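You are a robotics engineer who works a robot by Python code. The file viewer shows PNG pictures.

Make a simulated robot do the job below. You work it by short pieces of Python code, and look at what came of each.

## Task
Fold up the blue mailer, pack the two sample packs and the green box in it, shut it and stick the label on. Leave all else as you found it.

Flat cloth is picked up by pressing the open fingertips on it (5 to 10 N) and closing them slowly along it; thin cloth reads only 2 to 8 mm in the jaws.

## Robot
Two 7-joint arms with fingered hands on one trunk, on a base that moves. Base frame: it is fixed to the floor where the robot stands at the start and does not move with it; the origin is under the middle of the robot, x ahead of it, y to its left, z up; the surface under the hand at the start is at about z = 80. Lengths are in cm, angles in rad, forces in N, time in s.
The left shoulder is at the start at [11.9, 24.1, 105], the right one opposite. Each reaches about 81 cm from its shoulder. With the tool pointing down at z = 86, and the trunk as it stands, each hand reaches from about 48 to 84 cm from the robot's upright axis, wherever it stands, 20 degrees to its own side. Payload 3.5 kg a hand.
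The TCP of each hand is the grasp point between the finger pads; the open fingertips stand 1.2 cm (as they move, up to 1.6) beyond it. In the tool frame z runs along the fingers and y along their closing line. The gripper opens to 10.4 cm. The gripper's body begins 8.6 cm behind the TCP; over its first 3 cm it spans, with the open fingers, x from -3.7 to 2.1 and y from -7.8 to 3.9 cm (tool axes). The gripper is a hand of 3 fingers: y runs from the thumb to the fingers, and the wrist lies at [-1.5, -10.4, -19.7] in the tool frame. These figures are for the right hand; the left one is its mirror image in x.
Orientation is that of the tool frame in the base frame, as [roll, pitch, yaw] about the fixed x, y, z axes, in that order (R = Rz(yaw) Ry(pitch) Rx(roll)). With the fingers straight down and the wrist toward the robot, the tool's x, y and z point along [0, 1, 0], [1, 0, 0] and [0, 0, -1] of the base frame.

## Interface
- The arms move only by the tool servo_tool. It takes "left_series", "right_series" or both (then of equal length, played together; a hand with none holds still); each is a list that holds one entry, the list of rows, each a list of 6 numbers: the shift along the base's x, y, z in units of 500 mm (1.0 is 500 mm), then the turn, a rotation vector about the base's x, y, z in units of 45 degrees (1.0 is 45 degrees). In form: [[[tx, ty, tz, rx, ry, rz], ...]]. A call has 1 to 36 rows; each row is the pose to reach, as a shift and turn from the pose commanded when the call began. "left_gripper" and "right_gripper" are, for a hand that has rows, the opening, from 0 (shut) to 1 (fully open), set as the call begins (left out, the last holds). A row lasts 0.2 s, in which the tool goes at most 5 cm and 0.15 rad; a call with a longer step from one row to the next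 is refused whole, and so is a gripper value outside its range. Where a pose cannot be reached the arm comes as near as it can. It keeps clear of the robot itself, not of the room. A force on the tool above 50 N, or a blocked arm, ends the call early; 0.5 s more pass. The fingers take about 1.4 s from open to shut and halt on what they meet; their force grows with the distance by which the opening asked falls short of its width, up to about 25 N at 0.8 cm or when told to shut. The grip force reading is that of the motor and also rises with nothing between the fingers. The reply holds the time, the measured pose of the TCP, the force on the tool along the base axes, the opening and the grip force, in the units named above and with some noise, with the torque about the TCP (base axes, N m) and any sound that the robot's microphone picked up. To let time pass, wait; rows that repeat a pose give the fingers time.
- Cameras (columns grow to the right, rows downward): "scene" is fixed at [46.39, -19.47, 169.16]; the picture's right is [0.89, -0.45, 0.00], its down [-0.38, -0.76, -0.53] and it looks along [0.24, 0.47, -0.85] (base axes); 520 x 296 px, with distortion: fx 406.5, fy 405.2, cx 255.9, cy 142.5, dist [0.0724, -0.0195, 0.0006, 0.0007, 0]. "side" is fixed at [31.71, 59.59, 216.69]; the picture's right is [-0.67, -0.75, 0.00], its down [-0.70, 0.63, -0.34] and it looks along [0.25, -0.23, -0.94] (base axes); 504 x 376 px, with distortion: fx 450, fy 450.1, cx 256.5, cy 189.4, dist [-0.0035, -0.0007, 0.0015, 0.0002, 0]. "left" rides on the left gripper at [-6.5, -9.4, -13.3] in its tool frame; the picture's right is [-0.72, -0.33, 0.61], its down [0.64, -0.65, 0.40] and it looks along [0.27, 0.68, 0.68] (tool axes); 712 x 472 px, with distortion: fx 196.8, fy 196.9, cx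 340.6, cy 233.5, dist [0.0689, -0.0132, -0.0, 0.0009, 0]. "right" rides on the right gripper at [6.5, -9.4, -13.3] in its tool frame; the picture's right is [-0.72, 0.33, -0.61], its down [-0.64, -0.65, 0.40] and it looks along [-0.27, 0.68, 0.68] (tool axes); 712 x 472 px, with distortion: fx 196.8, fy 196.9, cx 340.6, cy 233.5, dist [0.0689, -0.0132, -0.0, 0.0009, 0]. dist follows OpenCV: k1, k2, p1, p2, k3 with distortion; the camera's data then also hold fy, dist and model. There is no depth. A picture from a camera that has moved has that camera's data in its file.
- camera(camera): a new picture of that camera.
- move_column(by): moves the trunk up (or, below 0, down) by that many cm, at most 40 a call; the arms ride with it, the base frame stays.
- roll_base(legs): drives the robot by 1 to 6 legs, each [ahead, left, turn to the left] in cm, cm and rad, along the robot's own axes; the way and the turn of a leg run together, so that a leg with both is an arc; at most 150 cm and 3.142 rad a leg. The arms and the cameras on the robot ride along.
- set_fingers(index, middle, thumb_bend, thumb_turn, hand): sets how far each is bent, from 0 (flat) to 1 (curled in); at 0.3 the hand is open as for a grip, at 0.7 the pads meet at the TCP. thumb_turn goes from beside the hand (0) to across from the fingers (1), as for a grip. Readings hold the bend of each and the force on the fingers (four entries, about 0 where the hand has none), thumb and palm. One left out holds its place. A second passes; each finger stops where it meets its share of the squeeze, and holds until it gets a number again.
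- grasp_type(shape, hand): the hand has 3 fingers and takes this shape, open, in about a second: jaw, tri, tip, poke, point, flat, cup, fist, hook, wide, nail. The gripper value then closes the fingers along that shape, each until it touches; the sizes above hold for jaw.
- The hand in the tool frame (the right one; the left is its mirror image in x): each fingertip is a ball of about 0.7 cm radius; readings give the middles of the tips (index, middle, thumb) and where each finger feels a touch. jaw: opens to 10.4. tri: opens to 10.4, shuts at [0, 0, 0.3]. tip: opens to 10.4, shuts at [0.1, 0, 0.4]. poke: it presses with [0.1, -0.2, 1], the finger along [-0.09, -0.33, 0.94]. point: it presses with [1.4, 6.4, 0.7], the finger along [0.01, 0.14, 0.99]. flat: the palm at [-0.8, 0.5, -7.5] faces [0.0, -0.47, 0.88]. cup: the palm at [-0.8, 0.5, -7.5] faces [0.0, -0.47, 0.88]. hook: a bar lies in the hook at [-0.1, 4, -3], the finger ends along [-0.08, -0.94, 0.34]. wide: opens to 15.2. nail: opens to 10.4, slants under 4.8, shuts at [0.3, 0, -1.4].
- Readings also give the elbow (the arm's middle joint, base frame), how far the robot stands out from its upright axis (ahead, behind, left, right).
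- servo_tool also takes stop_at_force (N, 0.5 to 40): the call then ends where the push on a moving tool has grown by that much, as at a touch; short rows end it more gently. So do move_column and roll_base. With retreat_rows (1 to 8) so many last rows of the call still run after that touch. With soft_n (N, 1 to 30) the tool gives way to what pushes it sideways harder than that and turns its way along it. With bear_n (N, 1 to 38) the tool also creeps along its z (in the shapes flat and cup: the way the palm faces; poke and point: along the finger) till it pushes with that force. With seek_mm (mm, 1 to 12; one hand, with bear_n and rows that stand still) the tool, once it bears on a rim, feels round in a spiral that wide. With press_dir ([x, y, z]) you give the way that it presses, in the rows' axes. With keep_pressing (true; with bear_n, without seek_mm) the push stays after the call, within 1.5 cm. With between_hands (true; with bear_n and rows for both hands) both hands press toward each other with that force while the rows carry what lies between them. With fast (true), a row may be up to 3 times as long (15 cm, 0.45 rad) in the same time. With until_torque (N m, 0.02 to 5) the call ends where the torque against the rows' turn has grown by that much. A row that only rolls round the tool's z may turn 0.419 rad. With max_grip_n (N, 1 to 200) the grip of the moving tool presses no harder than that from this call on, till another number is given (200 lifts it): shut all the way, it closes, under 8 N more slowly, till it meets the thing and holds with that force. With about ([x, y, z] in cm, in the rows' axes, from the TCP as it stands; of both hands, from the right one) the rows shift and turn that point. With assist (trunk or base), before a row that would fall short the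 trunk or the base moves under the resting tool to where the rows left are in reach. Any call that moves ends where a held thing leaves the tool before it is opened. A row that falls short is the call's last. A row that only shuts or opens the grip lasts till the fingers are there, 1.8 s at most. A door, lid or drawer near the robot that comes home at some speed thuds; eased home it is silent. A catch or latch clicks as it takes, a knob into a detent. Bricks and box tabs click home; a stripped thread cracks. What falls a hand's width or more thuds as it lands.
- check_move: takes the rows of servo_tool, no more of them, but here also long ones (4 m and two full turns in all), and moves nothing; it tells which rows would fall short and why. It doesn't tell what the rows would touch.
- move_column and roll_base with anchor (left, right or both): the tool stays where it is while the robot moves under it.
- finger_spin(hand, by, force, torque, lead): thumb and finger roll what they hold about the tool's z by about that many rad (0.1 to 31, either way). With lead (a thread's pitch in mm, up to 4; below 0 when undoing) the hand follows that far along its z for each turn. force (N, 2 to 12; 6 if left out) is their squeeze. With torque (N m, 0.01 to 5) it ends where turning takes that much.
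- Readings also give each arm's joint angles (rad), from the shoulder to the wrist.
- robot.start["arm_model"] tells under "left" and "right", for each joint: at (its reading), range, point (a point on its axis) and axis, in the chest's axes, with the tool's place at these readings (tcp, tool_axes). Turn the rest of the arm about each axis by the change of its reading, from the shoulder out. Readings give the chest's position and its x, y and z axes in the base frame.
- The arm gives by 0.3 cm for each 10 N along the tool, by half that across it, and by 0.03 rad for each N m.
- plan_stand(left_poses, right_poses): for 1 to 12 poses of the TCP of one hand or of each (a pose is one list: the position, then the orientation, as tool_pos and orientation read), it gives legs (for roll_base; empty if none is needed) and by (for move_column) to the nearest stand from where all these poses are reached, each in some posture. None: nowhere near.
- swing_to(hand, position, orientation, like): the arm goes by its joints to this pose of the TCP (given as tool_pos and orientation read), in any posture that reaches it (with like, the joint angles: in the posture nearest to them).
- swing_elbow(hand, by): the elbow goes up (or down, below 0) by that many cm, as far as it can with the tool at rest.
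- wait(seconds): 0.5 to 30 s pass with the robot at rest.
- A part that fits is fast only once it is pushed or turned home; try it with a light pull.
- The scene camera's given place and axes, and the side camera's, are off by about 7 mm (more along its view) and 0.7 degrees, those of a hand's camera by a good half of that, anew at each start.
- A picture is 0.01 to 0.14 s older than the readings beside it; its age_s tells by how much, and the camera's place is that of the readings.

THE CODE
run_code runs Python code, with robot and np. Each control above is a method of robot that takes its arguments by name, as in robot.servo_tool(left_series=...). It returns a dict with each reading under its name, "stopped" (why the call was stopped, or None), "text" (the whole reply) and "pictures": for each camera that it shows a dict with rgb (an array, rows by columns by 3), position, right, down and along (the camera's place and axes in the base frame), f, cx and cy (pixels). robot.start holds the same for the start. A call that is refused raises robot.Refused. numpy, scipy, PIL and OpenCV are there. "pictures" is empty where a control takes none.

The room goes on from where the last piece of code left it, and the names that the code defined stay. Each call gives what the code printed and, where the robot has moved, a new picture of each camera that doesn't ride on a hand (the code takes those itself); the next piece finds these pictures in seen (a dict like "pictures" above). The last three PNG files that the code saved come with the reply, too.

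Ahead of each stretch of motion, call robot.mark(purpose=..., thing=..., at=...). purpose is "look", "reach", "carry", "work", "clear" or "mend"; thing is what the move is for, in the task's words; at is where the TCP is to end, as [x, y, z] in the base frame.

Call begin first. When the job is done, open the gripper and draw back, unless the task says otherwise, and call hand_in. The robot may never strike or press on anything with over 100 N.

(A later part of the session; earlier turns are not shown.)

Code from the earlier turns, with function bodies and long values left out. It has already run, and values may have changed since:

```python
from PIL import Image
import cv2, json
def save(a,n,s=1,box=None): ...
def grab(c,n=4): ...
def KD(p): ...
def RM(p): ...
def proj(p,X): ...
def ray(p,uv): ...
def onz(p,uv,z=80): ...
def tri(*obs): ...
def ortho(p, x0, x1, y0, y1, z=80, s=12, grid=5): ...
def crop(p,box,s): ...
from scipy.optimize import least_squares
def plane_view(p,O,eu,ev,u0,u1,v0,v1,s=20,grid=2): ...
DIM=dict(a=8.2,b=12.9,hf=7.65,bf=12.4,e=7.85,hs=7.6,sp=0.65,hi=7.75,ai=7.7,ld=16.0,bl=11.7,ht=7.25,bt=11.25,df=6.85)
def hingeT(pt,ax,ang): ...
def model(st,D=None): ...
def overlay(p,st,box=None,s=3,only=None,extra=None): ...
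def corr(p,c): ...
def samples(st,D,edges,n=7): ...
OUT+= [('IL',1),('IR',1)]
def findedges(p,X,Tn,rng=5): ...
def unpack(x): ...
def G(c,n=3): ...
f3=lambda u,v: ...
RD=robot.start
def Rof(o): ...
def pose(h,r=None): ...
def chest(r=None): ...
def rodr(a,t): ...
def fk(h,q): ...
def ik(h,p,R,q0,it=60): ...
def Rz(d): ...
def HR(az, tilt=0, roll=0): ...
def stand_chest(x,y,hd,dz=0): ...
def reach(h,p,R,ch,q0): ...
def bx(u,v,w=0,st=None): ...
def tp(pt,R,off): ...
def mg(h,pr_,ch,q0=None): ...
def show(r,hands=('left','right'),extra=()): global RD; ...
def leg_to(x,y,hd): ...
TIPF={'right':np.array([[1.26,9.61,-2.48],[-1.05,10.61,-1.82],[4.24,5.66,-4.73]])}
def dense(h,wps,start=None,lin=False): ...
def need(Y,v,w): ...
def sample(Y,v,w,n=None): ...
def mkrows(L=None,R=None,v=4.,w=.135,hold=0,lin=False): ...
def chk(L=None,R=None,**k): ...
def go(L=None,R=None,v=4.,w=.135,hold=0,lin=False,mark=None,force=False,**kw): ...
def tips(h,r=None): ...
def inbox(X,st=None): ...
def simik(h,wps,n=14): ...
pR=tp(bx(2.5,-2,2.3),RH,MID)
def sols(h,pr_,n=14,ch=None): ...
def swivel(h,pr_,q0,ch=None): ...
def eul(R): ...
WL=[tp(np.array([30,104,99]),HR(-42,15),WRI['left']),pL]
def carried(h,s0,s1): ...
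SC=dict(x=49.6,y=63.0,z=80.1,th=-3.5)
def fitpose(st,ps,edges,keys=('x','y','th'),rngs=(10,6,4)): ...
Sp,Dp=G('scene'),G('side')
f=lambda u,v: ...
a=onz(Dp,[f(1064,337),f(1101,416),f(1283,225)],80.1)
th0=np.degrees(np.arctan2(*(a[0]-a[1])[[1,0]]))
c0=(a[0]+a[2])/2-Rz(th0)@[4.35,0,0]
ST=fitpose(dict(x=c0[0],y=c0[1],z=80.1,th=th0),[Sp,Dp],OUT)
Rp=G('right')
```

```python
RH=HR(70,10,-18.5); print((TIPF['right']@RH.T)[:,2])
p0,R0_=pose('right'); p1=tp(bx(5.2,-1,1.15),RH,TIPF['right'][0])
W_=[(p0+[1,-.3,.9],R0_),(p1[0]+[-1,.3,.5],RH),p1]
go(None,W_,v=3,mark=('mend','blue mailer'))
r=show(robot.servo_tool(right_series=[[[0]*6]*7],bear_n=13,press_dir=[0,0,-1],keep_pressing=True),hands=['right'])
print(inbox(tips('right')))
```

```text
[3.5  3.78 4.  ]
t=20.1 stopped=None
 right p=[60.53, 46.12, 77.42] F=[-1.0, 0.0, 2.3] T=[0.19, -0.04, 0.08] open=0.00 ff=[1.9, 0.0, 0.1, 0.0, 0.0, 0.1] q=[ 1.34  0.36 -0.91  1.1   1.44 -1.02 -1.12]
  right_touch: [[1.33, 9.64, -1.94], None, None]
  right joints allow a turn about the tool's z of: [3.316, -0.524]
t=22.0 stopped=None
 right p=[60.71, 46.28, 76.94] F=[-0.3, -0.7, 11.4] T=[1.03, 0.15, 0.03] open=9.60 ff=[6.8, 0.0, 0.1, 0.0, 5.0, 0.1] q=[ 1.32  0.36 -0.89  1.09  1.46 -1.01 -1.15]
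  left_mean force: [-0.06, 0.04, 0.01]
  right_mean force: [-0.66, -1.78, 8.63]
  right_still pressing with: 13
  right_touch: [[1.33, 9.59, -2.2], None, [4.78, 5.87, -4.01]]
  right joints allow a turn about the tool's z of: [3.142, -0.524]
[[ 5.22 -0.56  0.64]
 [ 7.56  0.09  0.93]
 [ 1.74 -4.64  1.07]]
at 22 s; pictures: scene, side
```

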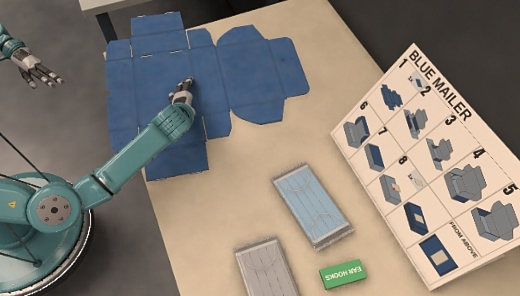

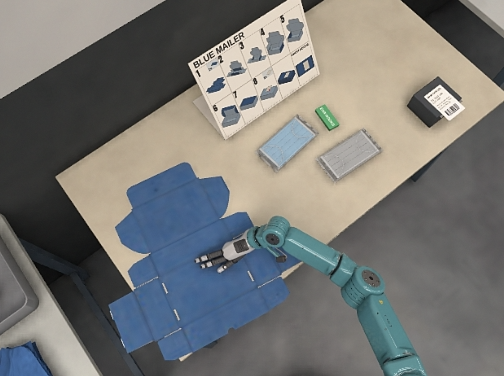

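```python
SC=dict(x=50.8,y=64.2,z=80.1,th=-7.0)
SH={k:(ST[k]+SC[k])/2 for k in SC}
go(None,[carried('right',ST,SH)],v=.7,mark=('carry','blue mailer'),bear_n=13,press_dir=[0,0,-1],keep_pressing=True)
Sp,Dp=G('scene'),G('side'); ST=fitpose(SH,[Sp,Dp],OUT,rngs=(14,10,6,4)); print(SH,inbox(tips('right')))
Image.fromarray(np.hstack([overlay(Sp,ST,(70,0,330,200),2.5),overlay(Dp,ST,(90,156,330,376),500/220)])).save('a.png')
```

```text
t=24.3 stopped=None
 right p=[58.65, 49.78, 76.92] F=[2.0, -3.9, 12.4] T=[1.23, 0.21, -0.21] open=0.03 ff=[9.6, 0.0, 0.0, 0.0, 3.0, 0.1] q=[ 1.28  0.36 -0.92  1.21  1.42 -1.   -1.07]
  right_still pressing with: 13
  right_touch: [[1.34, 9.63, -2.1], None, [4.68, 5.85, -3.98]]
  right joints allow a turn about the tool's z of: [3.491, -0.873]
n [122, 91] med 0.16 {'x': 55.78, 'y': 58.35, 'z': 80.1, 'th': -13.92}
{'x': 53.66, 'y': 60.84, 'z': 80.1, 'th': -10.5} [[ 2.87  1.5   0.51]
 [ 5.23  2.31  0.99]
 [-0.46 -2.57  1.02]]
at 24 s; pictures: scene, side, a.png
```

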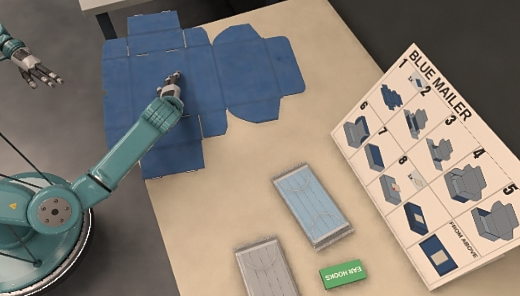

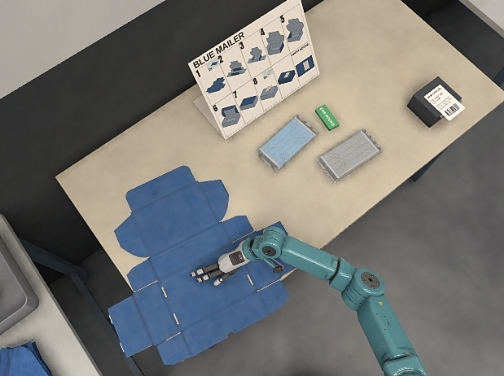

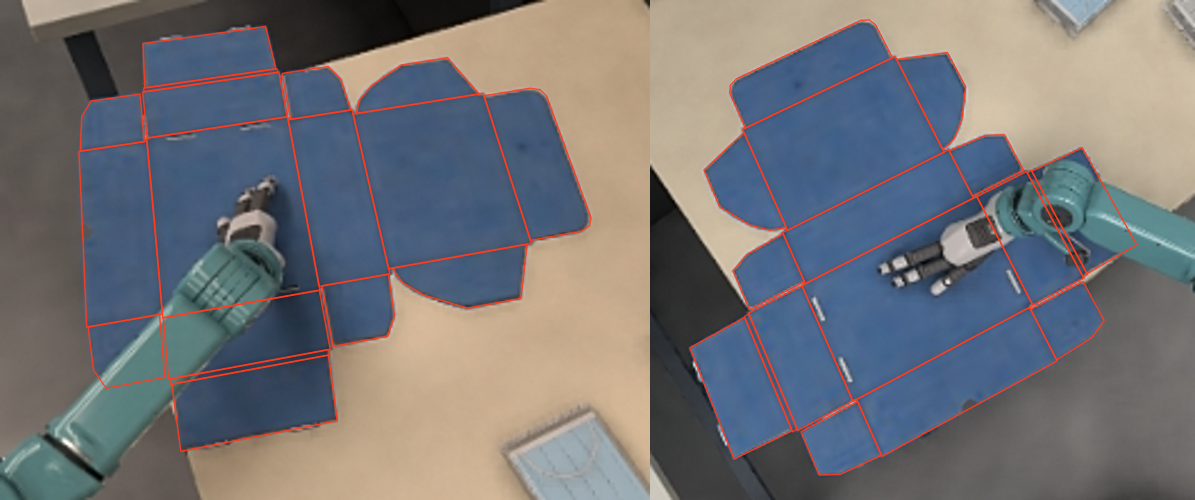

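```python
def finger_pts(mcp,tip):
    mcp=np.array(mcp,float);tip=np.array(tip,float);d=tip-mcp;L=np.linalg.norm(d);e=d/L
    n=np.array([0,e[2],-e[1]]); n/=np.linalg.norm(n)+1e-9
    Lf=9.3 if abs(mcp[0]-.99)<.5 or mcp[0]>0 else 10.0
    b=np.sqrt(max(Lf**2-L**2,0))*.43
    return [(mcp+d*t+n*b*4*t*(1-t),1.05-.35*t) for t in np.linspace(0,1,9)]
def hand_spheres(h,tp_=None):
    t=np.array(RD[h+'_fingertips'] if tp_ is None else tp_,float)*([-1,1,1] if h=='left' else 1); S=[]
    S+=[('index',)+x for x in finger_pts([1.3,2.5,-8.2],t[0])]+[('middle',)+x for x in finger_pts([-1.1,2.8,-8.4],t[1])]
    tb=np.array([1.0,-2.3,-9.5]); S+=[('thumb',tb+(t[2]-tb)*s,r) for s,r in zip(np.linspace(0,1,8),[1.5,1.7,1.6,1.25,1.05,1.0,.9,.75])]
    for y,z in((-3.3,-12.3),(-.6,-10.7),(2,-9)):
        for x in(-1.1,.6): S.append(('palm',np.array([x,y,z]),1.85))
    for s in(0,2.5,5): S.append(('wrist',np.array([-1.5,-10.4,-19.7])+s*np.array([0,.6,.8]),4.5))
    S+=[('cam',np.array([6.8,-10.2,-14.1]),2.3),('cam',np.array([3.5,-9.5,-15.5]),1.4)]
    m=np.array([-1,1,1]) if h=='left' else 1
    return [s[0] for s in S],np.array([s[1]*m for s in S]),np.array([s[2] for s in S])
def polydist(X,Q):
    n=np.cross(Q[1]-Q[0],Q[2]-Q[1]);n/=np.linalg.norm(n); d=(X-Q[0])@n; Y=X-d[:,None]*n
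    ins=np.ones(len(X),bool);best=np.full(len(X),1e9)
    for i in range(len(Q)):
        A,B=Q[i],Q[(i+1)%len(Q)];e=B-A; ins&=(np.cross(e,Y-A)@n>=-1e-9)
        t=np.clip((X-A)@e/(e@e),0,1); best=np.minimum(best,np.linalg.norm(X-A-t[:,None]*e,axis=1))
    return np.where(ins,abs(d),best)
TC=np.array([44.55,77.15,80.0]);TR=Rz(-3.55)
def tabledist(X):
    Y=(X-TC)@TR; d=np.c_[-Y[:,0],Y[:,1],np.maximum(Y[:,2],-3-Y[:,2])]; a=np.where((d<0).all(1),d.max(1),np.linalg.norm(np.maximum(d,0),axis=1))
    d=np.c_[-Y[:,0]-1.5,19.5-Y[:,1],np.maximum(Y[:,2],-3-Y[:,2])]; b=np.where((d<0).all(1),d.max(1),np.linalg.norm(np.maximum(d,0),axis=1))
    return np.minimum(a,b)
def clear(h,pr_,st,tp_=None,lim=1.0,other=None):
    nm,C,r=hand_spheres(h,tp_); X=pr_[0]+C@pr_[1].T; W,_=model(st); o={}
    ds={k:polydist(X,Q)-r-.08 for k,Q in W.items()}; ds['table']=tabledist(X)-r
    if other is not None:
        h2='left' if h=='right' else 'right'; n2,C2,r2=hand_spheres(h2,other[2] if len(other)>2 else None); X2=other[0]+C2@other[1].T
        ds['HAND']=(np.linalg.norm(X[:,None]-X2[None],axis=2)-r2).min(1)-r
    for k,d in ds.items():
        for i in np.where(d<(lim if k!='HAND' else lim+1.5))[0]:
            key=k+':'+nm[i]; o[key]=min(o.get(key,9),round(float(d[i]),1))
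    return o
nm,C,r_=hand_spheres('right'); p,R=pose('right'); print({n:inbox(p+R@c).round(1).tolist() for n,c in zip(nm,C) if n in('cam','wrist','palm')}, inbox(p+R@[6.8,-10.2,-14.1]))
for F in(60,80,90,100,110,120,130,140): print(F,clear('right',pose('right'),dict(ST,F=F),lim=2.0))
```

```text
{'palm': [1.4, -7.2, 5.4], 'wrist': [1.4, -17.7, 10.6], 'cam': [-3.3, -19.5, 8.5]} [ -6.   -19.76   6.  ]
60 {'base:index': -0.3, 'base:middle': 0.2, 'base:thumb': 0.2, 'table:index': -0.1, 'table:middle': 0.4, 'table:thumb': 0.4}
80 {'base:index': -0.3, 'base:middle': 0.2, 'base:thumb': 0.2, 'FR:cam': 0.8, 'table:index': -0.1, 'table:middle': 0.4, 'table:thumb': 0.4}
90 {'base:index': -0.3, 'base:middle': 0.2, 'base:thumb': 0.2, 'FR:cam': -0.2, 'table:index': -0.1, 'table:middle': 0.4, 'table:thumb': 0.4}
100 {'base:index': -0.3, 'base:middle': 0.2, 'base:thumb': 0.2, 'FR:cam': -1.2, 'table:index': -0.1, 'table:middle': 0.4, 'table:thumb': 0.4}
110 {'base:index': -0.3, 'base:middle': 0.2, 'base:thumb': 0.2, 'FR:cam': -2.2, 'table:index': -0.1, 'table:middle': 0.4, 'table:thumb': 0.4}
120 {'base:index': -0.3, 'base:middle': 0.2, 'base:thumb': 0.2, 'FR:cam': -1.3, 'table:index': -0.1, 'table:middle': 0.4, 'table:thumb': 0.4}
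130 {'base:index': -0.3, 'base:middle': 0.2, 'base:thumb': 0.2, 'FR:cam': -0.2, 'table:index': -0.1, 'table:middle': 0.4, 'table:thumb': 0.4}
140 {'base:index': -0.3, 'base:middle': 0.2, 'base:thumb': 0.2, 'F:thumb': 1.3, 'F:palm': 1.7, 'FR:thumb': 1.9, 'FR:cam': 0.8, 'table:index': -0.1, 'table:middle': 0.4, 'table:thumb': 0.4}
at 24 s; pictures: none, as the robot has not moved
```

```python
def BH(az,tilt=0,roll=0,st=None): return HR((st or ST)['th']+az,tilt,roll)
for az,t,ro,u0 in[(90,5,0,5),(95,5,-5,5),(92,0,-8,5.5),(95,8,0,5.2)]:
    pr_=tp(bx(u0,2.3,.8),BH(az,t,ro),TIPF['right'][1]); o={}
    for F in(90,105,120,135): o.update({k+str(F):v for k,v in clear('right',pr_,dict(ST,F=F),TIPF['right'],lim=2.5).items() if k[0]=='F'})
    print(az,t,ro,u0,mg('right',pr_,chest(),RD['right_joint angles']),o)
RHOLD=tp(bx(5.2,2.3,.8),BH(95,8,0),TIPF['right'][1])
def wallpt(th,r,d=.8):
    t=np.radians(th); return -r*np.cos(t)-d*np.sin(t), r*np.sin(t)-d*np.cos(t)
def Lfront(th,v=3,r=6.3,d=.8):
    a,b=wallpt(th,r,d); return tp(bx(-8.21+a,v,b),BH(np.interp(th,[0,120],[-45,-50]),np.interp(th,[0,120],[35,22])),TIPF['left'][1])
for th in(-12,0,20,45,70,90,110,125,135):
    pr_=Lfront(th); print(th,mg('left',pr_,chest(),RD['left_joint angles']),clear('left',pr_,dict(ST,F=max(th,0)),TIPF['left'],other=RHOLD+(TIPF['right'],)))
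```

```text
90 5 0 5 0.60(j2) {'F:thumb135': 2.4}
95 5 -5 5 0.57(j2) {}
92 0 -8 5.5 0.63(j2) {}
95 8 0 5.2 0.32(j4) {}
-12 0.32(j4) {'table:middle': 0.4}
0 0.27(j4) {'F:index': 0.6, 'F:middle': -0.1, 'table:middle': 0.7}
20 0.19(j4) {'F:middle': 0.0}
45 0.14(j4) {'F:middle': 0.0}
70 0.16(j4) {'F:middle': 0.0}
90 0.22(j4) {'F:middle': 0.0}
110 0.31(j4) {'F:middle': 0.0}
125 0.38(j4) {'F:middle': 0.0}
135 0.42(j4) {'F:middle': 0.0}
at 24 s; pictures: none, as the robot has not moved
```

```python
RHOLD=tp(bx(5.2,2.3,1.1),BH(91,5,-3),TIPF['right'][1]); p0,R0_=pose('right')
Ls=Lfront(-14,v=2.5,r=6.6)
go([Ls],[((p0+RHOLD[0])/2+[0,0,.7],BH(88,7,-10)),RHOLD],v=3,w=.1,mark=('reach','front wall of the blue mailer'))
robot.mark(purpose='work',thing='floor of the blue mailer',at=RHOLD[0].round(1).tolist())
r=show(robot.servo_tool(right_series=[[[0]*6]*5],bear_n=10,press_dir=[0,0,-1],keep_pressing=True),hands=['right'])
print(inbox(tips('right')),inbox(tips('left')))
go([Lfront(t,v=2.5) for t in(0,15,30,45,60,75,90)],None,v=1.3,hold=2,mark=('work','front wall of the blue mailer'))
print(RD['right_contact_force'],inbox(tips('left')))
def views(st,names=('scene','side'),n=3,ov=True,ctr=None,half=27,px=760,extra=None):
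    ims=[];ps=[]
    for c in names:
        p=G(c,n);ps.append(p)
        if c in('left','right'): ims.append(cv2.resize(overlay(p,st if ov else None,s=1.6,extra=extra),(int(px*1.5),px)));continue
        X=bx(3,0,6) if ctr is None else ctr; uv=proj(p,X)[0]; hw=int(half*p['f']/np.linalg.norm(X-p['position']))
        b=(int(uv[0])-hw,int(uv[1])-hw,int(uv[0])+hw,int(uv[1])+hw)
        ims.append(cv2.resize(overlay(p,st if ov else None,b,px/(2*hw),extra=extra),(px,px)))
    return ims,ps
ims,ps=views(dict(ST,F=90)); Image.fromarray(np.hstack(ims)).save('a.png')
```

```text
t=26.2 stopped=None
 left p=[37.42, 70.4, 70.15] F=[0.7, 0.3, 1.5] T=[0.01, 0.0, 0.01] open=9.61 ff=[0.0, 0.1, 0.0, 0.0, 0.0, 0.1] q=[-0.11  0.23  0.02  2.21  1.16 -0.91 -0.98]
 right p=[58.0, 49.32, 78.05] F=[2.7, 0.4, 4.7] T=[0.49, -0.03, -0.22] open=9.59 ff=[3.5, 1.9, 0.0, 0.0, 0.1, 0.0] q=[ 1.47  0.19 -0.93  0.82  1.53 -1.3  -1.14]
  right_touch: [[1.24, 9.44, -1.78], [-1.15, 10.66, -1.5], None]
  left joints allow a turn about the tool's z of: [4.712, -0.349]
  right joints allow a turn about the tool's z of: [2.967, -0.175]
t=27.7 stopped=None
 right p=[57.96, 49.36, 77.69] F=[1.3, -1.4, 8.4] T=[0.87, -0.15, -0.17] open=9.59 ff=[2.8, 5.6, 0.0, 0.1, 0.1, 0.0] q=[ 1.46  0.2  -0.93  0.83  1.53 -1.29 -1.15]
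  left_mean force: [0.0, -0.17, 0.22]
  right_mean force: [2.04, -0.68, 7.79]
  right_still pressing with: 10
  right_touch: [[1.17, 9.51, -1.97], [-1.08, 10.65, -1.66], None]
  right joints allow a turn about the tool's z of: [2.967, -0.175]
[[ 2.57  1.22  0.63]
 [ 4.8   2.42  0.73]
 [-0.45 -3.08  2.53]] [[-17.01   1.83  -2.49]
 [-14.61   2.71  -2.3 ]
 [-22.18   3.17  -2.9 ]]
t=31.0 stopped=None
 left p=[42.44, 70.39, 79.95] F=[-5.8, 0.8, -5.9] T=[0.29, -0.2, -0.49] open=9.61 ff=[0.0, 8.5, 0.1, 0.0, 0.0, 0.1] q=[ 0.34  0.33 -0.02  2.3   1.   -1.35 -0.46]
  left_mean force: [-7.49, 1.47, -5.01]
  left_touch: [None, [1.38, 10.95, -2.58], None]
  right_mean force: [6.49, -3.03, 16.55]
  right_still pressing with: 10
  right_touch: [[1.19, 9.65, -2.02], [-0.82, 10.27, -1.22], [4.6, 5.92, -4.03]]
  left joints allow a turn about the tool's z of: [3.665, -0.873]
[7.1, -2.3, 16.0] [[-11.76   1.85   6.08]
 [ -9.35   2.48   6.14]
 [-16.82   3.56   6.45]]
at 31 s; pictures: scene, side, a.png
```

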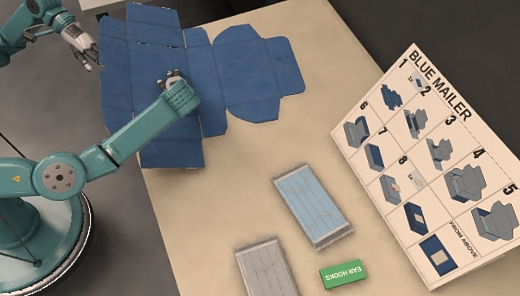

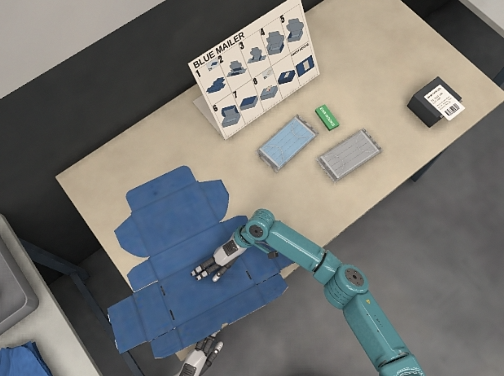

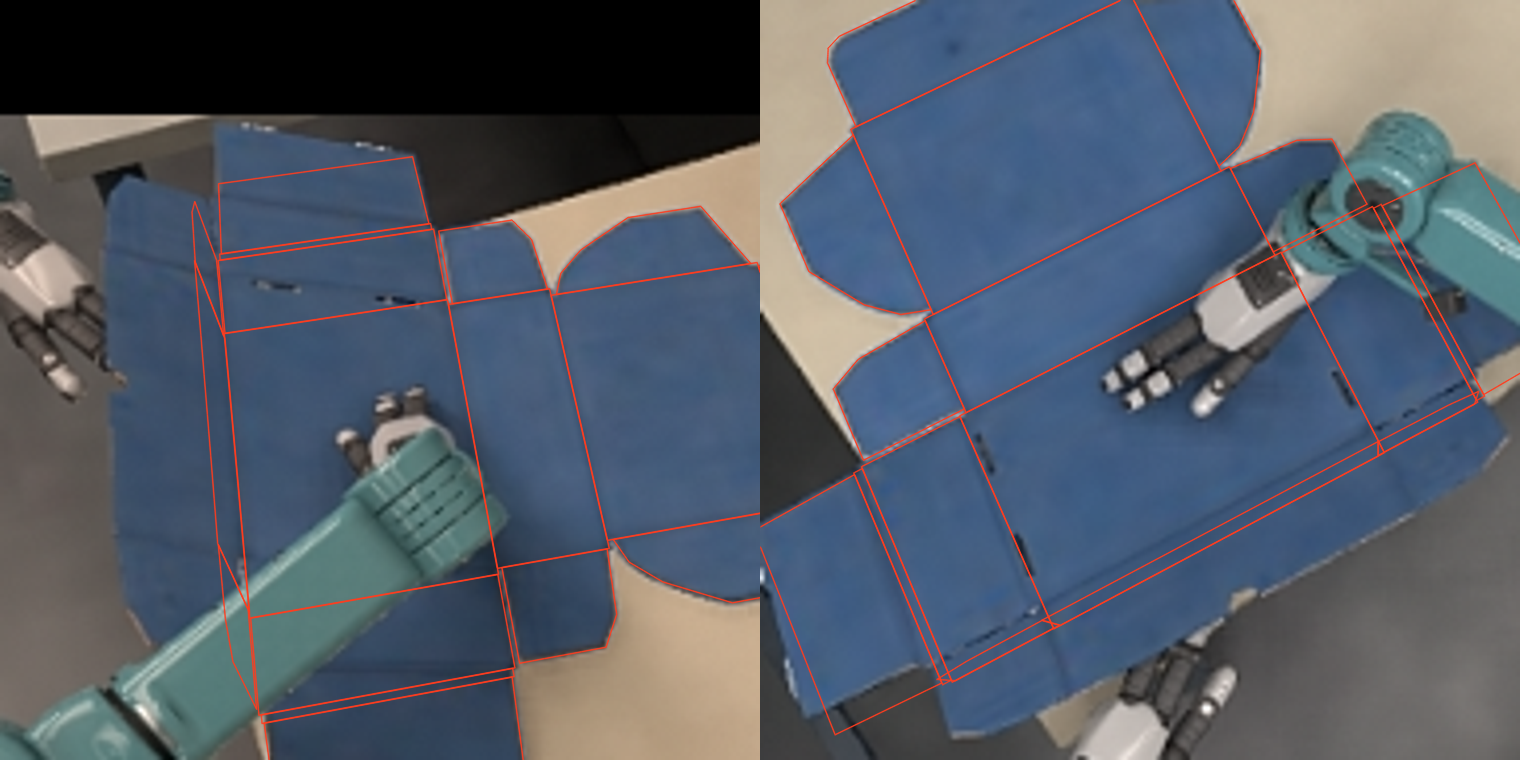

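```python
Rp,Lp=G('right'),G('left'); Sp,Dp=ps
def tilted(st,al,**k):
    # floor tipped by al about the back crease
    s=dict(st,**k); o=bx(8.21,0,0,st); c=o+Rz(st['th'])@np.array([-8.21*np.cos(np.radians(al)),0,8.21*np.sin(np.radians(al))])
    s.update(x=c[0],y=c[1],z=c[2],ry=al,B=al); return s
fs=lambda u,v,b,s:(b[0]+(u+.5)/s-.5,b[1]+(v+.5)/s-.5)
def vbox(p,ctr=None,half=27,px=760):
    X=bx(3,0,6) if ctr is None else ctr; uv=proj(p,X)[0]; hw=int(half*p['f']/np.linalg.norm(X-p['position'])); return (int(uv[0])-hw,int(uv[1])-hw),px/(2*hw)
bs,bd=vbox(Sp),vbox(Dp)
for a,b in[((122,378),(1243-760,595)),((278,287),(1024-760,555)),((395,300),(985-760,453)),((128,180),(955-760,737))]:
    X,e=tri((Sp,fs(*a,*bs)),(Dp,fs(*b,*bd))); print(inbox(X),e)
s_=tilted(ST,19,F=20)
Image.fromarray(np.vstack([overlay(Rp,None,s=1.5),overlay(Lp,None,s=1.5)])).save('a.png')
```

```text
[-12.92   0.03  10.06] [np.float64(0.21), np.float64(0.21)]
[-3.38 12.18  4.3 ] [np.float64(0.07), np.float64(0.07)]
[ 4.55 12.11  1.51] [np.float64(0.06), np.float64(0.06)]
[-12.15  20.09   8.64] [np.float64(0.13), np.float64(0.13)]
at 31 s; pictures: a.png
```

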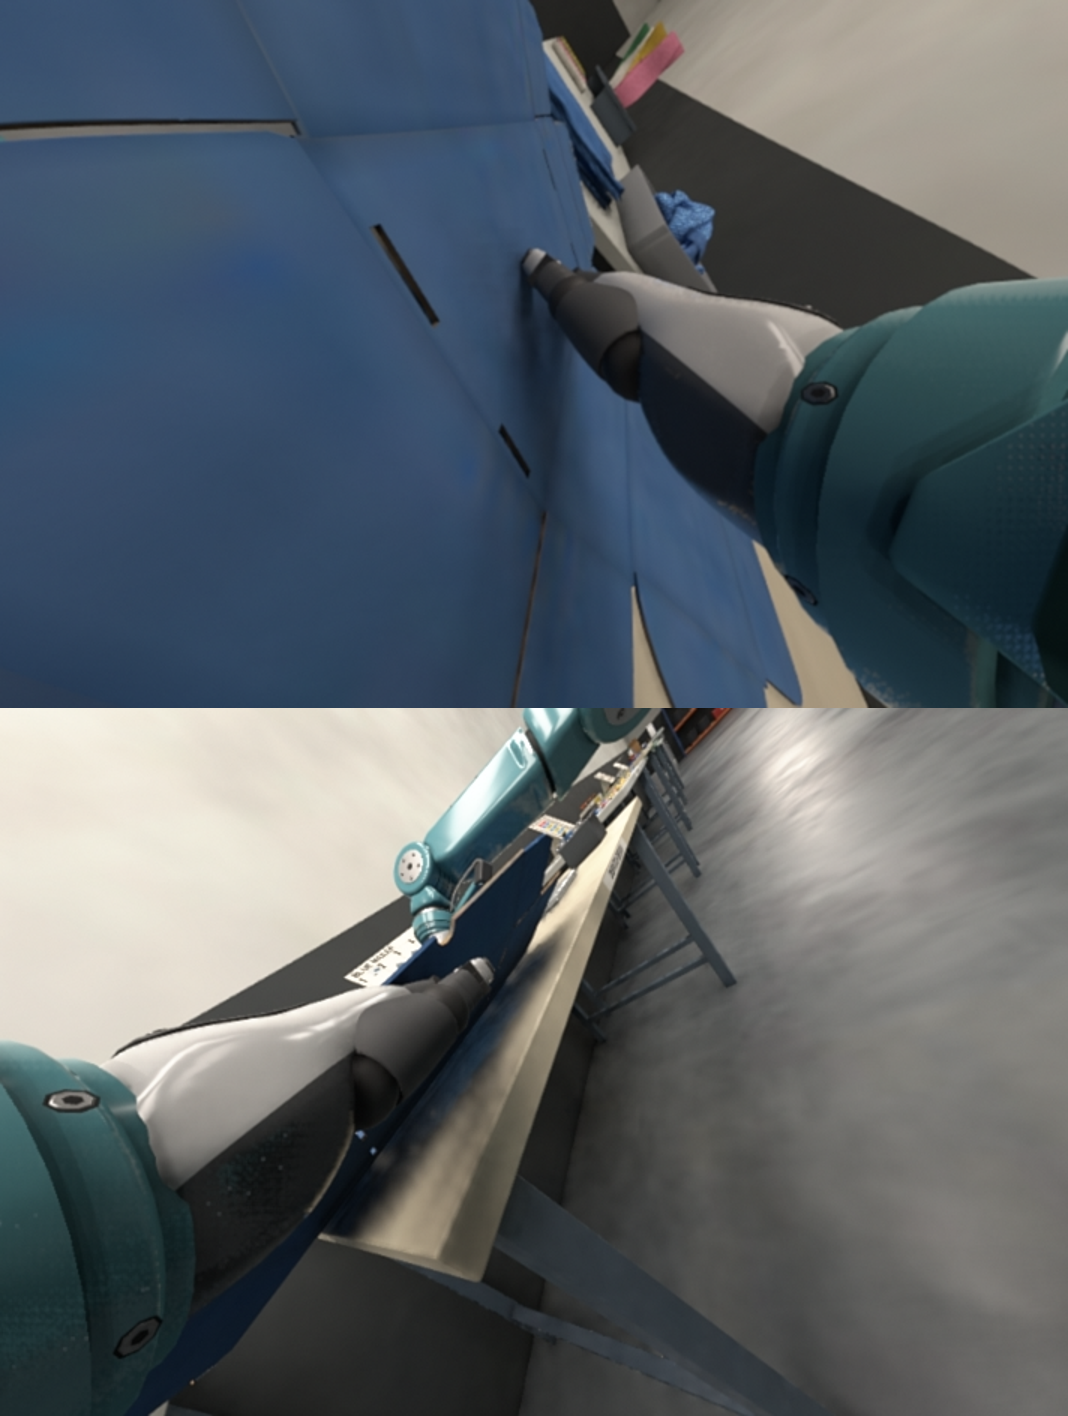

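```python
go([tp(bx(-12.6,2.5,4.0),BH(-47,30),TIPF['left'][1]),Lfront(10,v=2.5,r=6.4)],None,v=1.5,hold=2,mark=('mend','front wall of the blue mailer'))
print(inbox(tips('right')),inbox(tips('left')))
for u0 in(1,2):
  for ro in(-3,5):
    pr_=tp(bx(u0,2.3,.8),BH(91,5,ro),TIPF['right'][1]); o={}
    for F in(90,105,120,135): o.update({k+str(F):v for k,v in clear('right',pr_,dict(ST,F=F),TIPF['right'],lim=1.5).items() if k[0]=='F'})
    print(u0,ro,mg('right',pr_,chest(),RD['right_joint angles']),o)
Sp,Dp=G('scene'),G('side'); s_=fitpose(dict(ST,F=10),[Sp,Dp],OUT,keys=('x','y','th','F','ry'))
```

```text
t=33.6 stopped=None
 left p=[37.49, 70.49, 73.21] F=[0.2, -0.7, -0.9] T=[0.05, 0.05, 0.0] open=9.61 ff=[0.1, 1.3, 0.0, 0.0, 0.0, 0.1] q=[-0.08  0.24  0.03  2.31  1.08 -0.98 -0.81]
  left_mean force: [0.17, 0.37, -1.3]
  left_touch: [None, [1.08, 8.82, -4.18], None]
  right_mean force: [-1.57, 0.01, 5.02]
  right_still pressing with: 10
  right_touch: [[1.31, 9.4, -1.81], [-1.02, 10.62, -1.52], None]
  left joints allow a turn about the tool's z of: [4.887, -0.349]
[[ 2.19  0.84  0.94]
 [ 4.5   2.24  0.8 ]
 [-0.57 -3.31  2.92]] [[-16.71   1.95   0.46]
 [-14.47   2.77   0.44]
 [-21.9    3.23   0.17]]
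1 -3 0.76(j2) {'F:thumb120': 0.7, 'F:index135': 0.3, 'F:thumb135': -1.0, 'F:palm135': 0.7, 'FR:thumb135': 1.2}
1 5 0.70(j2) {'F:thumb120': 1.0, 'F:index135': 1.0, 'F:thumb135': -0.7}
2 -3 0.73(j2) {'F:index135': 1.3, 'F:thumb135': -0.1, 'F:palm135': 1.5}
2 5 0.66(j2) {'F:thumb135': 0.0}
n [120, 82] med 0.11 {'x': 55.17, 'y': 58.29, 'z': 80.1, 'th': -15.11, 'F': 17.71, 'ry': -0.14}
at 34 s; pictures: scene, side
```

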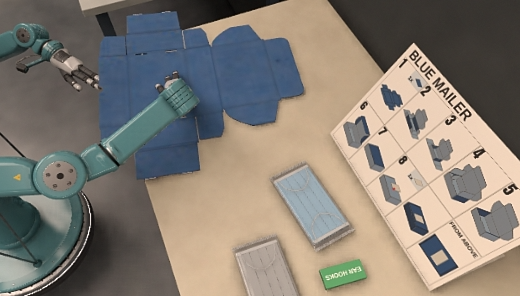

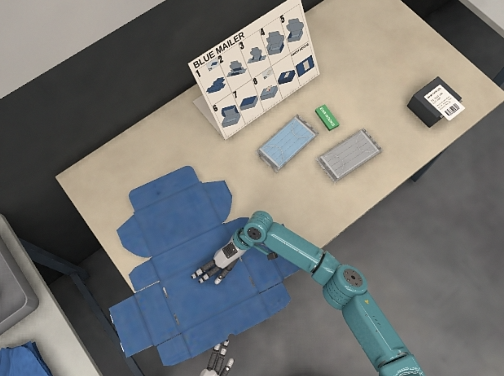

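```python
ST=dict(x=55.17,y=58.29,z=80.1,th=-15.1)
RHOLD=tp(bx(1.8,2.3,1.0),BH(91,5,-3),TIPF['right'][1]); p0,R0_=pose('right')
go(None,[((p0+RHOLD[0])/2+[0,0,.6],RHOLD[1]),RHOLD],v=2,mark=('mend','floor of the blue mailer'))
r=show(robot.servo_tool(right_series=[[[0]*6]*6],bear_n=16,press_dir=[0,0,-1],keep_pressing=True),hands=['right'])
print(inbox(tips('right')))
go([Lfront(t,v=2.5,r=6.5) for t in(25,40,55)],None,v=1.2,hold=2,mark=('work','front wall of the blue mailer'))
print(inbox(tips('left')))
Sp,Dp=G('scene'),G('side'); s_=fitpose(dict(ST,F=55),[Sp,Dp],OUT,keys=('x','y','th','F','ry'))
ims,ps=views(s_,px=600); Image.fromarray(np.hstack(ims)).save('a.png')
```

```text
t=35.1 stopped=None
 right p=[54.24, 50.3, 78.12] F=[1.4, -1.3, 4.9] T=[0.53, -0.06, -0.24] open=9.61 ff=[1.3, 3.6, 0.1, 0.0, 0.1, 0.0] q=[ 1.35  0.34 -0.93  1.21  1.47 -1.25 -0.88]
  left_touch: [None, [1.17, 8.74, -4.97], None]
  right_touch: [[1.19, 9.59, -1.99], [-1.1, 10.73, -1.54], None]
  right joints allow a turn about the tool's z of: [2.443, -0.698]
t=36.9 stopped=None
 right p=[54.2, 50.48, 77.32] F=[0.6, -1.8, 13.5] T=[1.22, -0.3, -0.17] open=0.00 ff=[3.9, 8.0, 0.0, 0.0, 0.1, 0.0] q=[ 1.33  0.34 -0.91  1.2   1.48 -1.23 -0.91]
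  left_mean force: [-0.45, 1.03, -2.89]
  left_touch: [None, [1.2, 8.72, -4.82], None]
  right_mean force: [1.11, -2.34, 10.16]
  right_still pressing with: 16
  right_touch: [[1.26, 9.71, -2.12], [-0.98, 10.69, -1.81], None]
  right joints allow a turn about the tool's z of: [3.142, -0.698]
[[-0.31  1.54  0.89]
 [ 1.98  2.7   0.76]
 [-3.29 -2.78  2.33]]
t=39.2 stopped=None
 left p=[38.84, 70.99, 78.05] F=[-3.4, 0.6, -6.2] T=[0.39, 0.1, -0.14] open=9.61 ff=[0.0, 5.9, 0.0, 0.0, 0.0, 0.0] q=[ 0.12  0.33  0.04  2.38  1.05 -1.22 -0.58]
  left_mean force: [-2.96, 0.74, -5.48]
  left_touch: [None, [1.5, 11.11, -2.34], None]
  right_mean force: [1.76, -1.05, 17.39]
  right_still pressing with: 16
  right_touch: [[1.24, 9.55, -2.01], [-1.02, 10.63, -1.56], None]
  left joints allow a turn about the tool's z of: [4.363, -0.349]
[[-15.11   1.83   4.69]
 [-12.85   2.52   4.72]
 [-20.22   3.42   4.75]]
n [143, 91] med 0.12 {'x': 54.83, 'y': 58.49, 'z': 80.1, 'th': -14.78, 'F': 45.23, 'ry': 0.41}
at 39 s; pictures: scene, side, a.png
```

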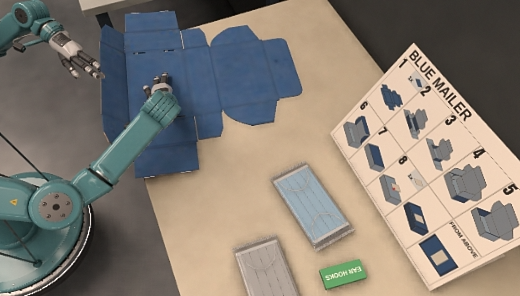

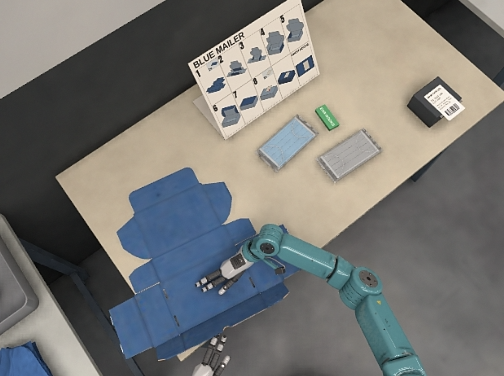

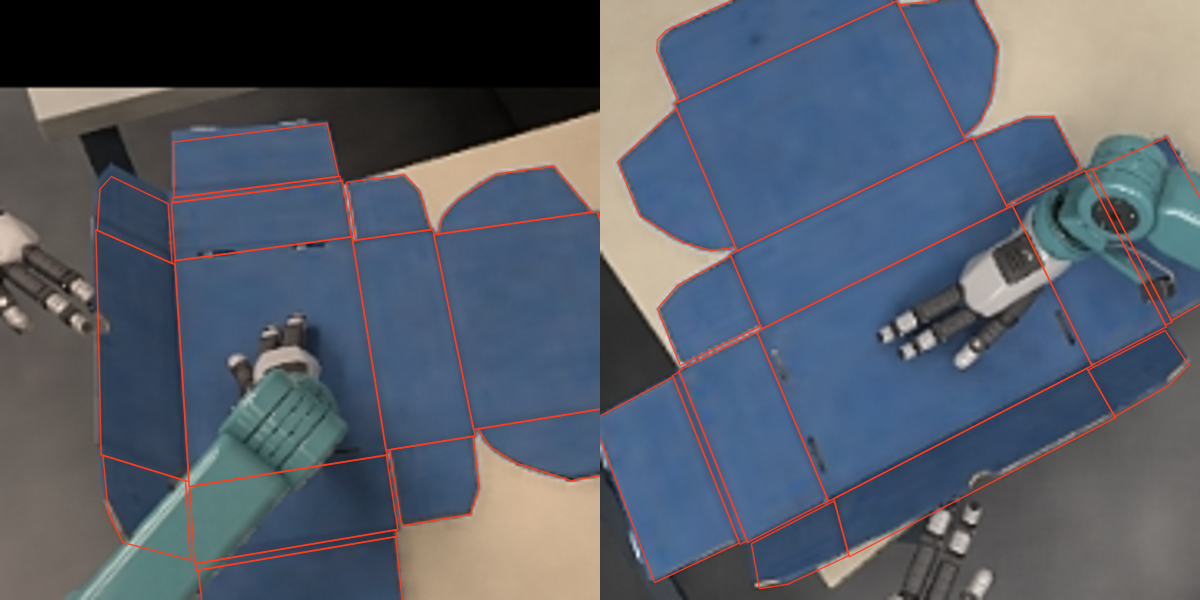

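```python
ST=dict(x=54.9,y=58.45,z=80.1,th=-14.9)
go([Lfront(t,v=2.5,r=6.7,d=.9) for t in(68,80,92)],None,v=1.0,hold=2,mark=('work','front wall of the blue mailer'))
print(inbox(tips('left')))
Sp,Dp=G('scene'),G('side'); s_=fitpose(dict(ST,F=88),[Sp,Dp],OUT,keys=('x','y','th','F','ry'))
ims,ps=views(s_,px=600); Image.fromarray(np.hstack(ims)).save('a.png')
```

```text
t=41.6 stopped=None
 left p=[42.21, 70.46, 81.18] F=[-3.2, 0.2, 1.5] T=[-0.14, -0.23, -0.19] open=9.61 ff=[0.0, 2.8, 0.0, 0.0, 0.0, 0.0] q=[ 0.35  0.36 -0.02  2.32  1.04 -1.34 -0.43]
  left_mean force: [-3.1, 0.57, 0.66]
  left_touch: [None, [1.39, 11.08, -2.1], None]
  right_mean force: [2.46, -0.37, 13.7]
  right_still pressing with: 16
  right_touch: [[1.18, 9.54, -1.92], [-1.02, 10.53, -1.63], None]
  left joints allow a turn about the tool's z of: [3.665, -0.698]
[[-11.25   1.87   7.45]
 [ -8.72   2.46   8.15]
 [-16.33   3.54   7.76]]
n [126, 102] med 0.17 {'x': 54.83, 'y': 58.4, 'z': 80.1, 'th': -14.66, 'F': 90.94, 'ry': -1.68}
at 42 s; pictures: scene, side, a.png
```

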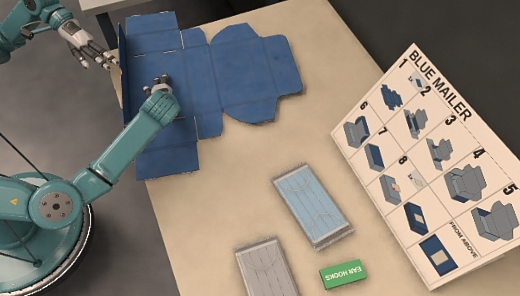

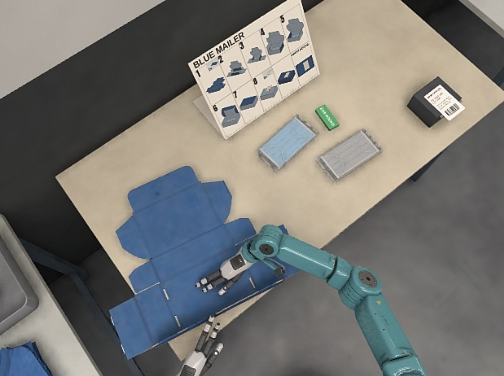

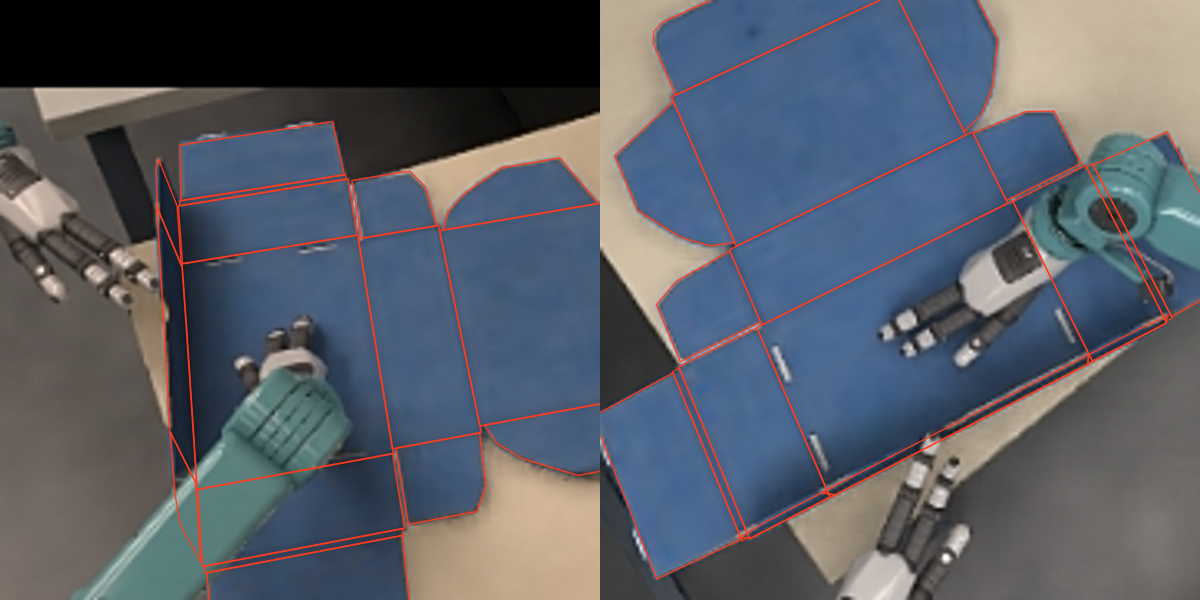

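```python
print(Lfront(92,v=2.5,r=6.7,d=.9)[0],RD['left_fingertips'],RD['left_bend'])
print(clear('right',pose('right'),dict(ST,F=126),lim=1.5))
go([Lfront(t,v=2.5,r=6.3,d=.85) for t in(100,113,126)],None,v=1.0,hold=3,mark=('work','front wall of the blue mailer'))
print(inbox(tips('left')),Lfront(126,v=2.5,r=6.3,d=.85)[0])
Sp,Dp=G('scene'),G('side'); s_=fitpose(dict(ST,F=122),[Sp,Dp],OUT,keys=('x','y','th','F'))
ims,ps=views(s_,px=600); Image.fromarray(np.hstack(ims)).save('a.png')
```

```text
[42.11 70.61 80.69] [[-1.18, 9.6, -2.41], [1.12, 11.0, -2.5], [-3.9, 5.6, -4.7]] [0.0, 0.0, 0.71, 0.0]
{'base:index': -0.1, 'base:middle': -0.1, 'base:thumb': 1.5, 'F:thumb': 1.3, 'table:index': 0.1, 'table:middle': 0.0}
t=43.9 stopped=None
 left p=[45.65, 69.91, 80.12] F=[-1.2, 0.5, 2.6] T=[-0.26, -0.27, -0.14] open=9.61 ff=[0.1, 3.4, 0.0, 0.1, 0.0, 0.0] q=[ 0.48  0.37 -0.09  2.17  1.03 -1.36 -0.45]
  left_mean force: [-1.78, 0.09, 3.91]
  left_touch: [None, [1.54, 10.6, -0.93], None]
  right_mean force: [1.66, -1.77, 15.21]
  right_still pressing with: 16
  right_touch: [[1.26, 9.54, -1.9], [-1.01, 10.57, -1.63], None]
  left joints allow a turn about the tool's z of: [3.316, -1.396]
[[ -7.69   1.85   5.93]
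 [ -5.48   2.79   4.96]
 [-12.73   3.58   6.48]] [45.69 70.05 80.03]
n [115, 86] med 0.38 {'x': 54.97, 'y': 58.47, 'z': 80.1, 'th': -14.81, 'F': 126.47}
at 44 s; pictures: scene, side, a.png
```

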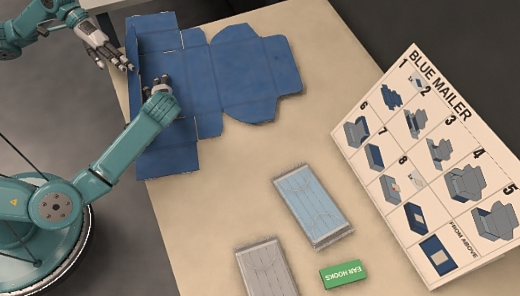

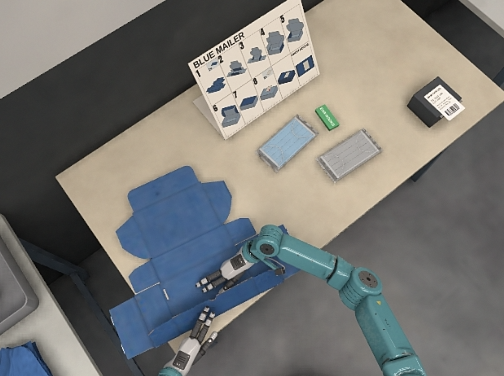

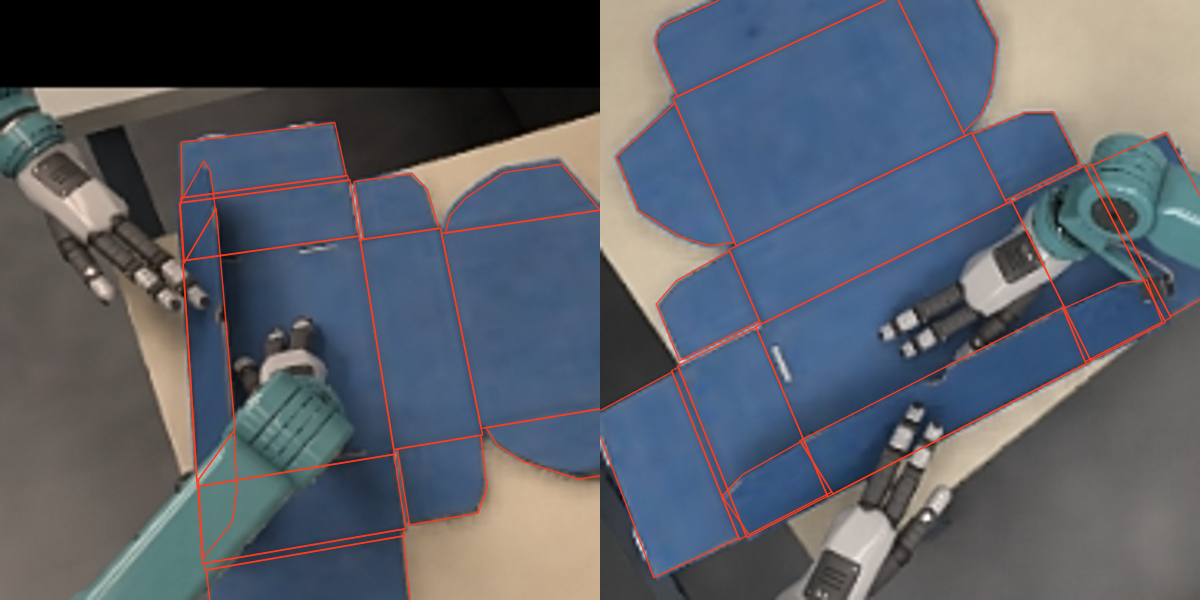

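```python
go([Lfront(t,v=2.5,r=6.5,d=.85) for t in(110,92,72)],None,v=1.8,hold=1,mark=('clear','front wall of the blue mailer'))
print(inbox(tips('left')))
Sp,Dp=G('scene'),G('side'); s_=fitpose(dict(ST,F=92),[Sp,Dp],OUT,keys=('x','y','th','F'))
ims,ps=views(s_,px=600); Image.fromarray(np.hstack(ims)).save('a.png')
Image.fromarray(overlay(G('right'),s_,s=1.5)).save('b.png')
```

```text
t=46.5 stopped=None
 left p=[40.13, 71.11, 79.09] F=[-1.3, -0.2, 0.3] T=[-0.05, -0.08, -0.06] open=9.61 ff=[0.0, 1.0, 0.0, 0.0, 0.0, 0.1] q=[ 0.23  0.36  0.    2.36  1.04 -1.28 -0.48]
  left_touch: [None, [1.39, 11.39, -1.94], None]
  right_still pressing with: 16
  right_touch: [[1.18, 9.61, -1.87], [-1.12, 10.61, -1.59], None]
  left joints allow a turn about the tool's z of: [4.538, -0.524]
[[-13.31   2.05   5.37]
 [-10.91   2.69   5.32]
 [-18.4    3.66   5.7 ]]
n [139, 98] med 0.32 {'x': 54.96, 'y': 58.47, 'z': 80.1, 'th': -14.76, 'F': 72.1}
at 47 s; pictures: scene, side, a.png, b.png
```

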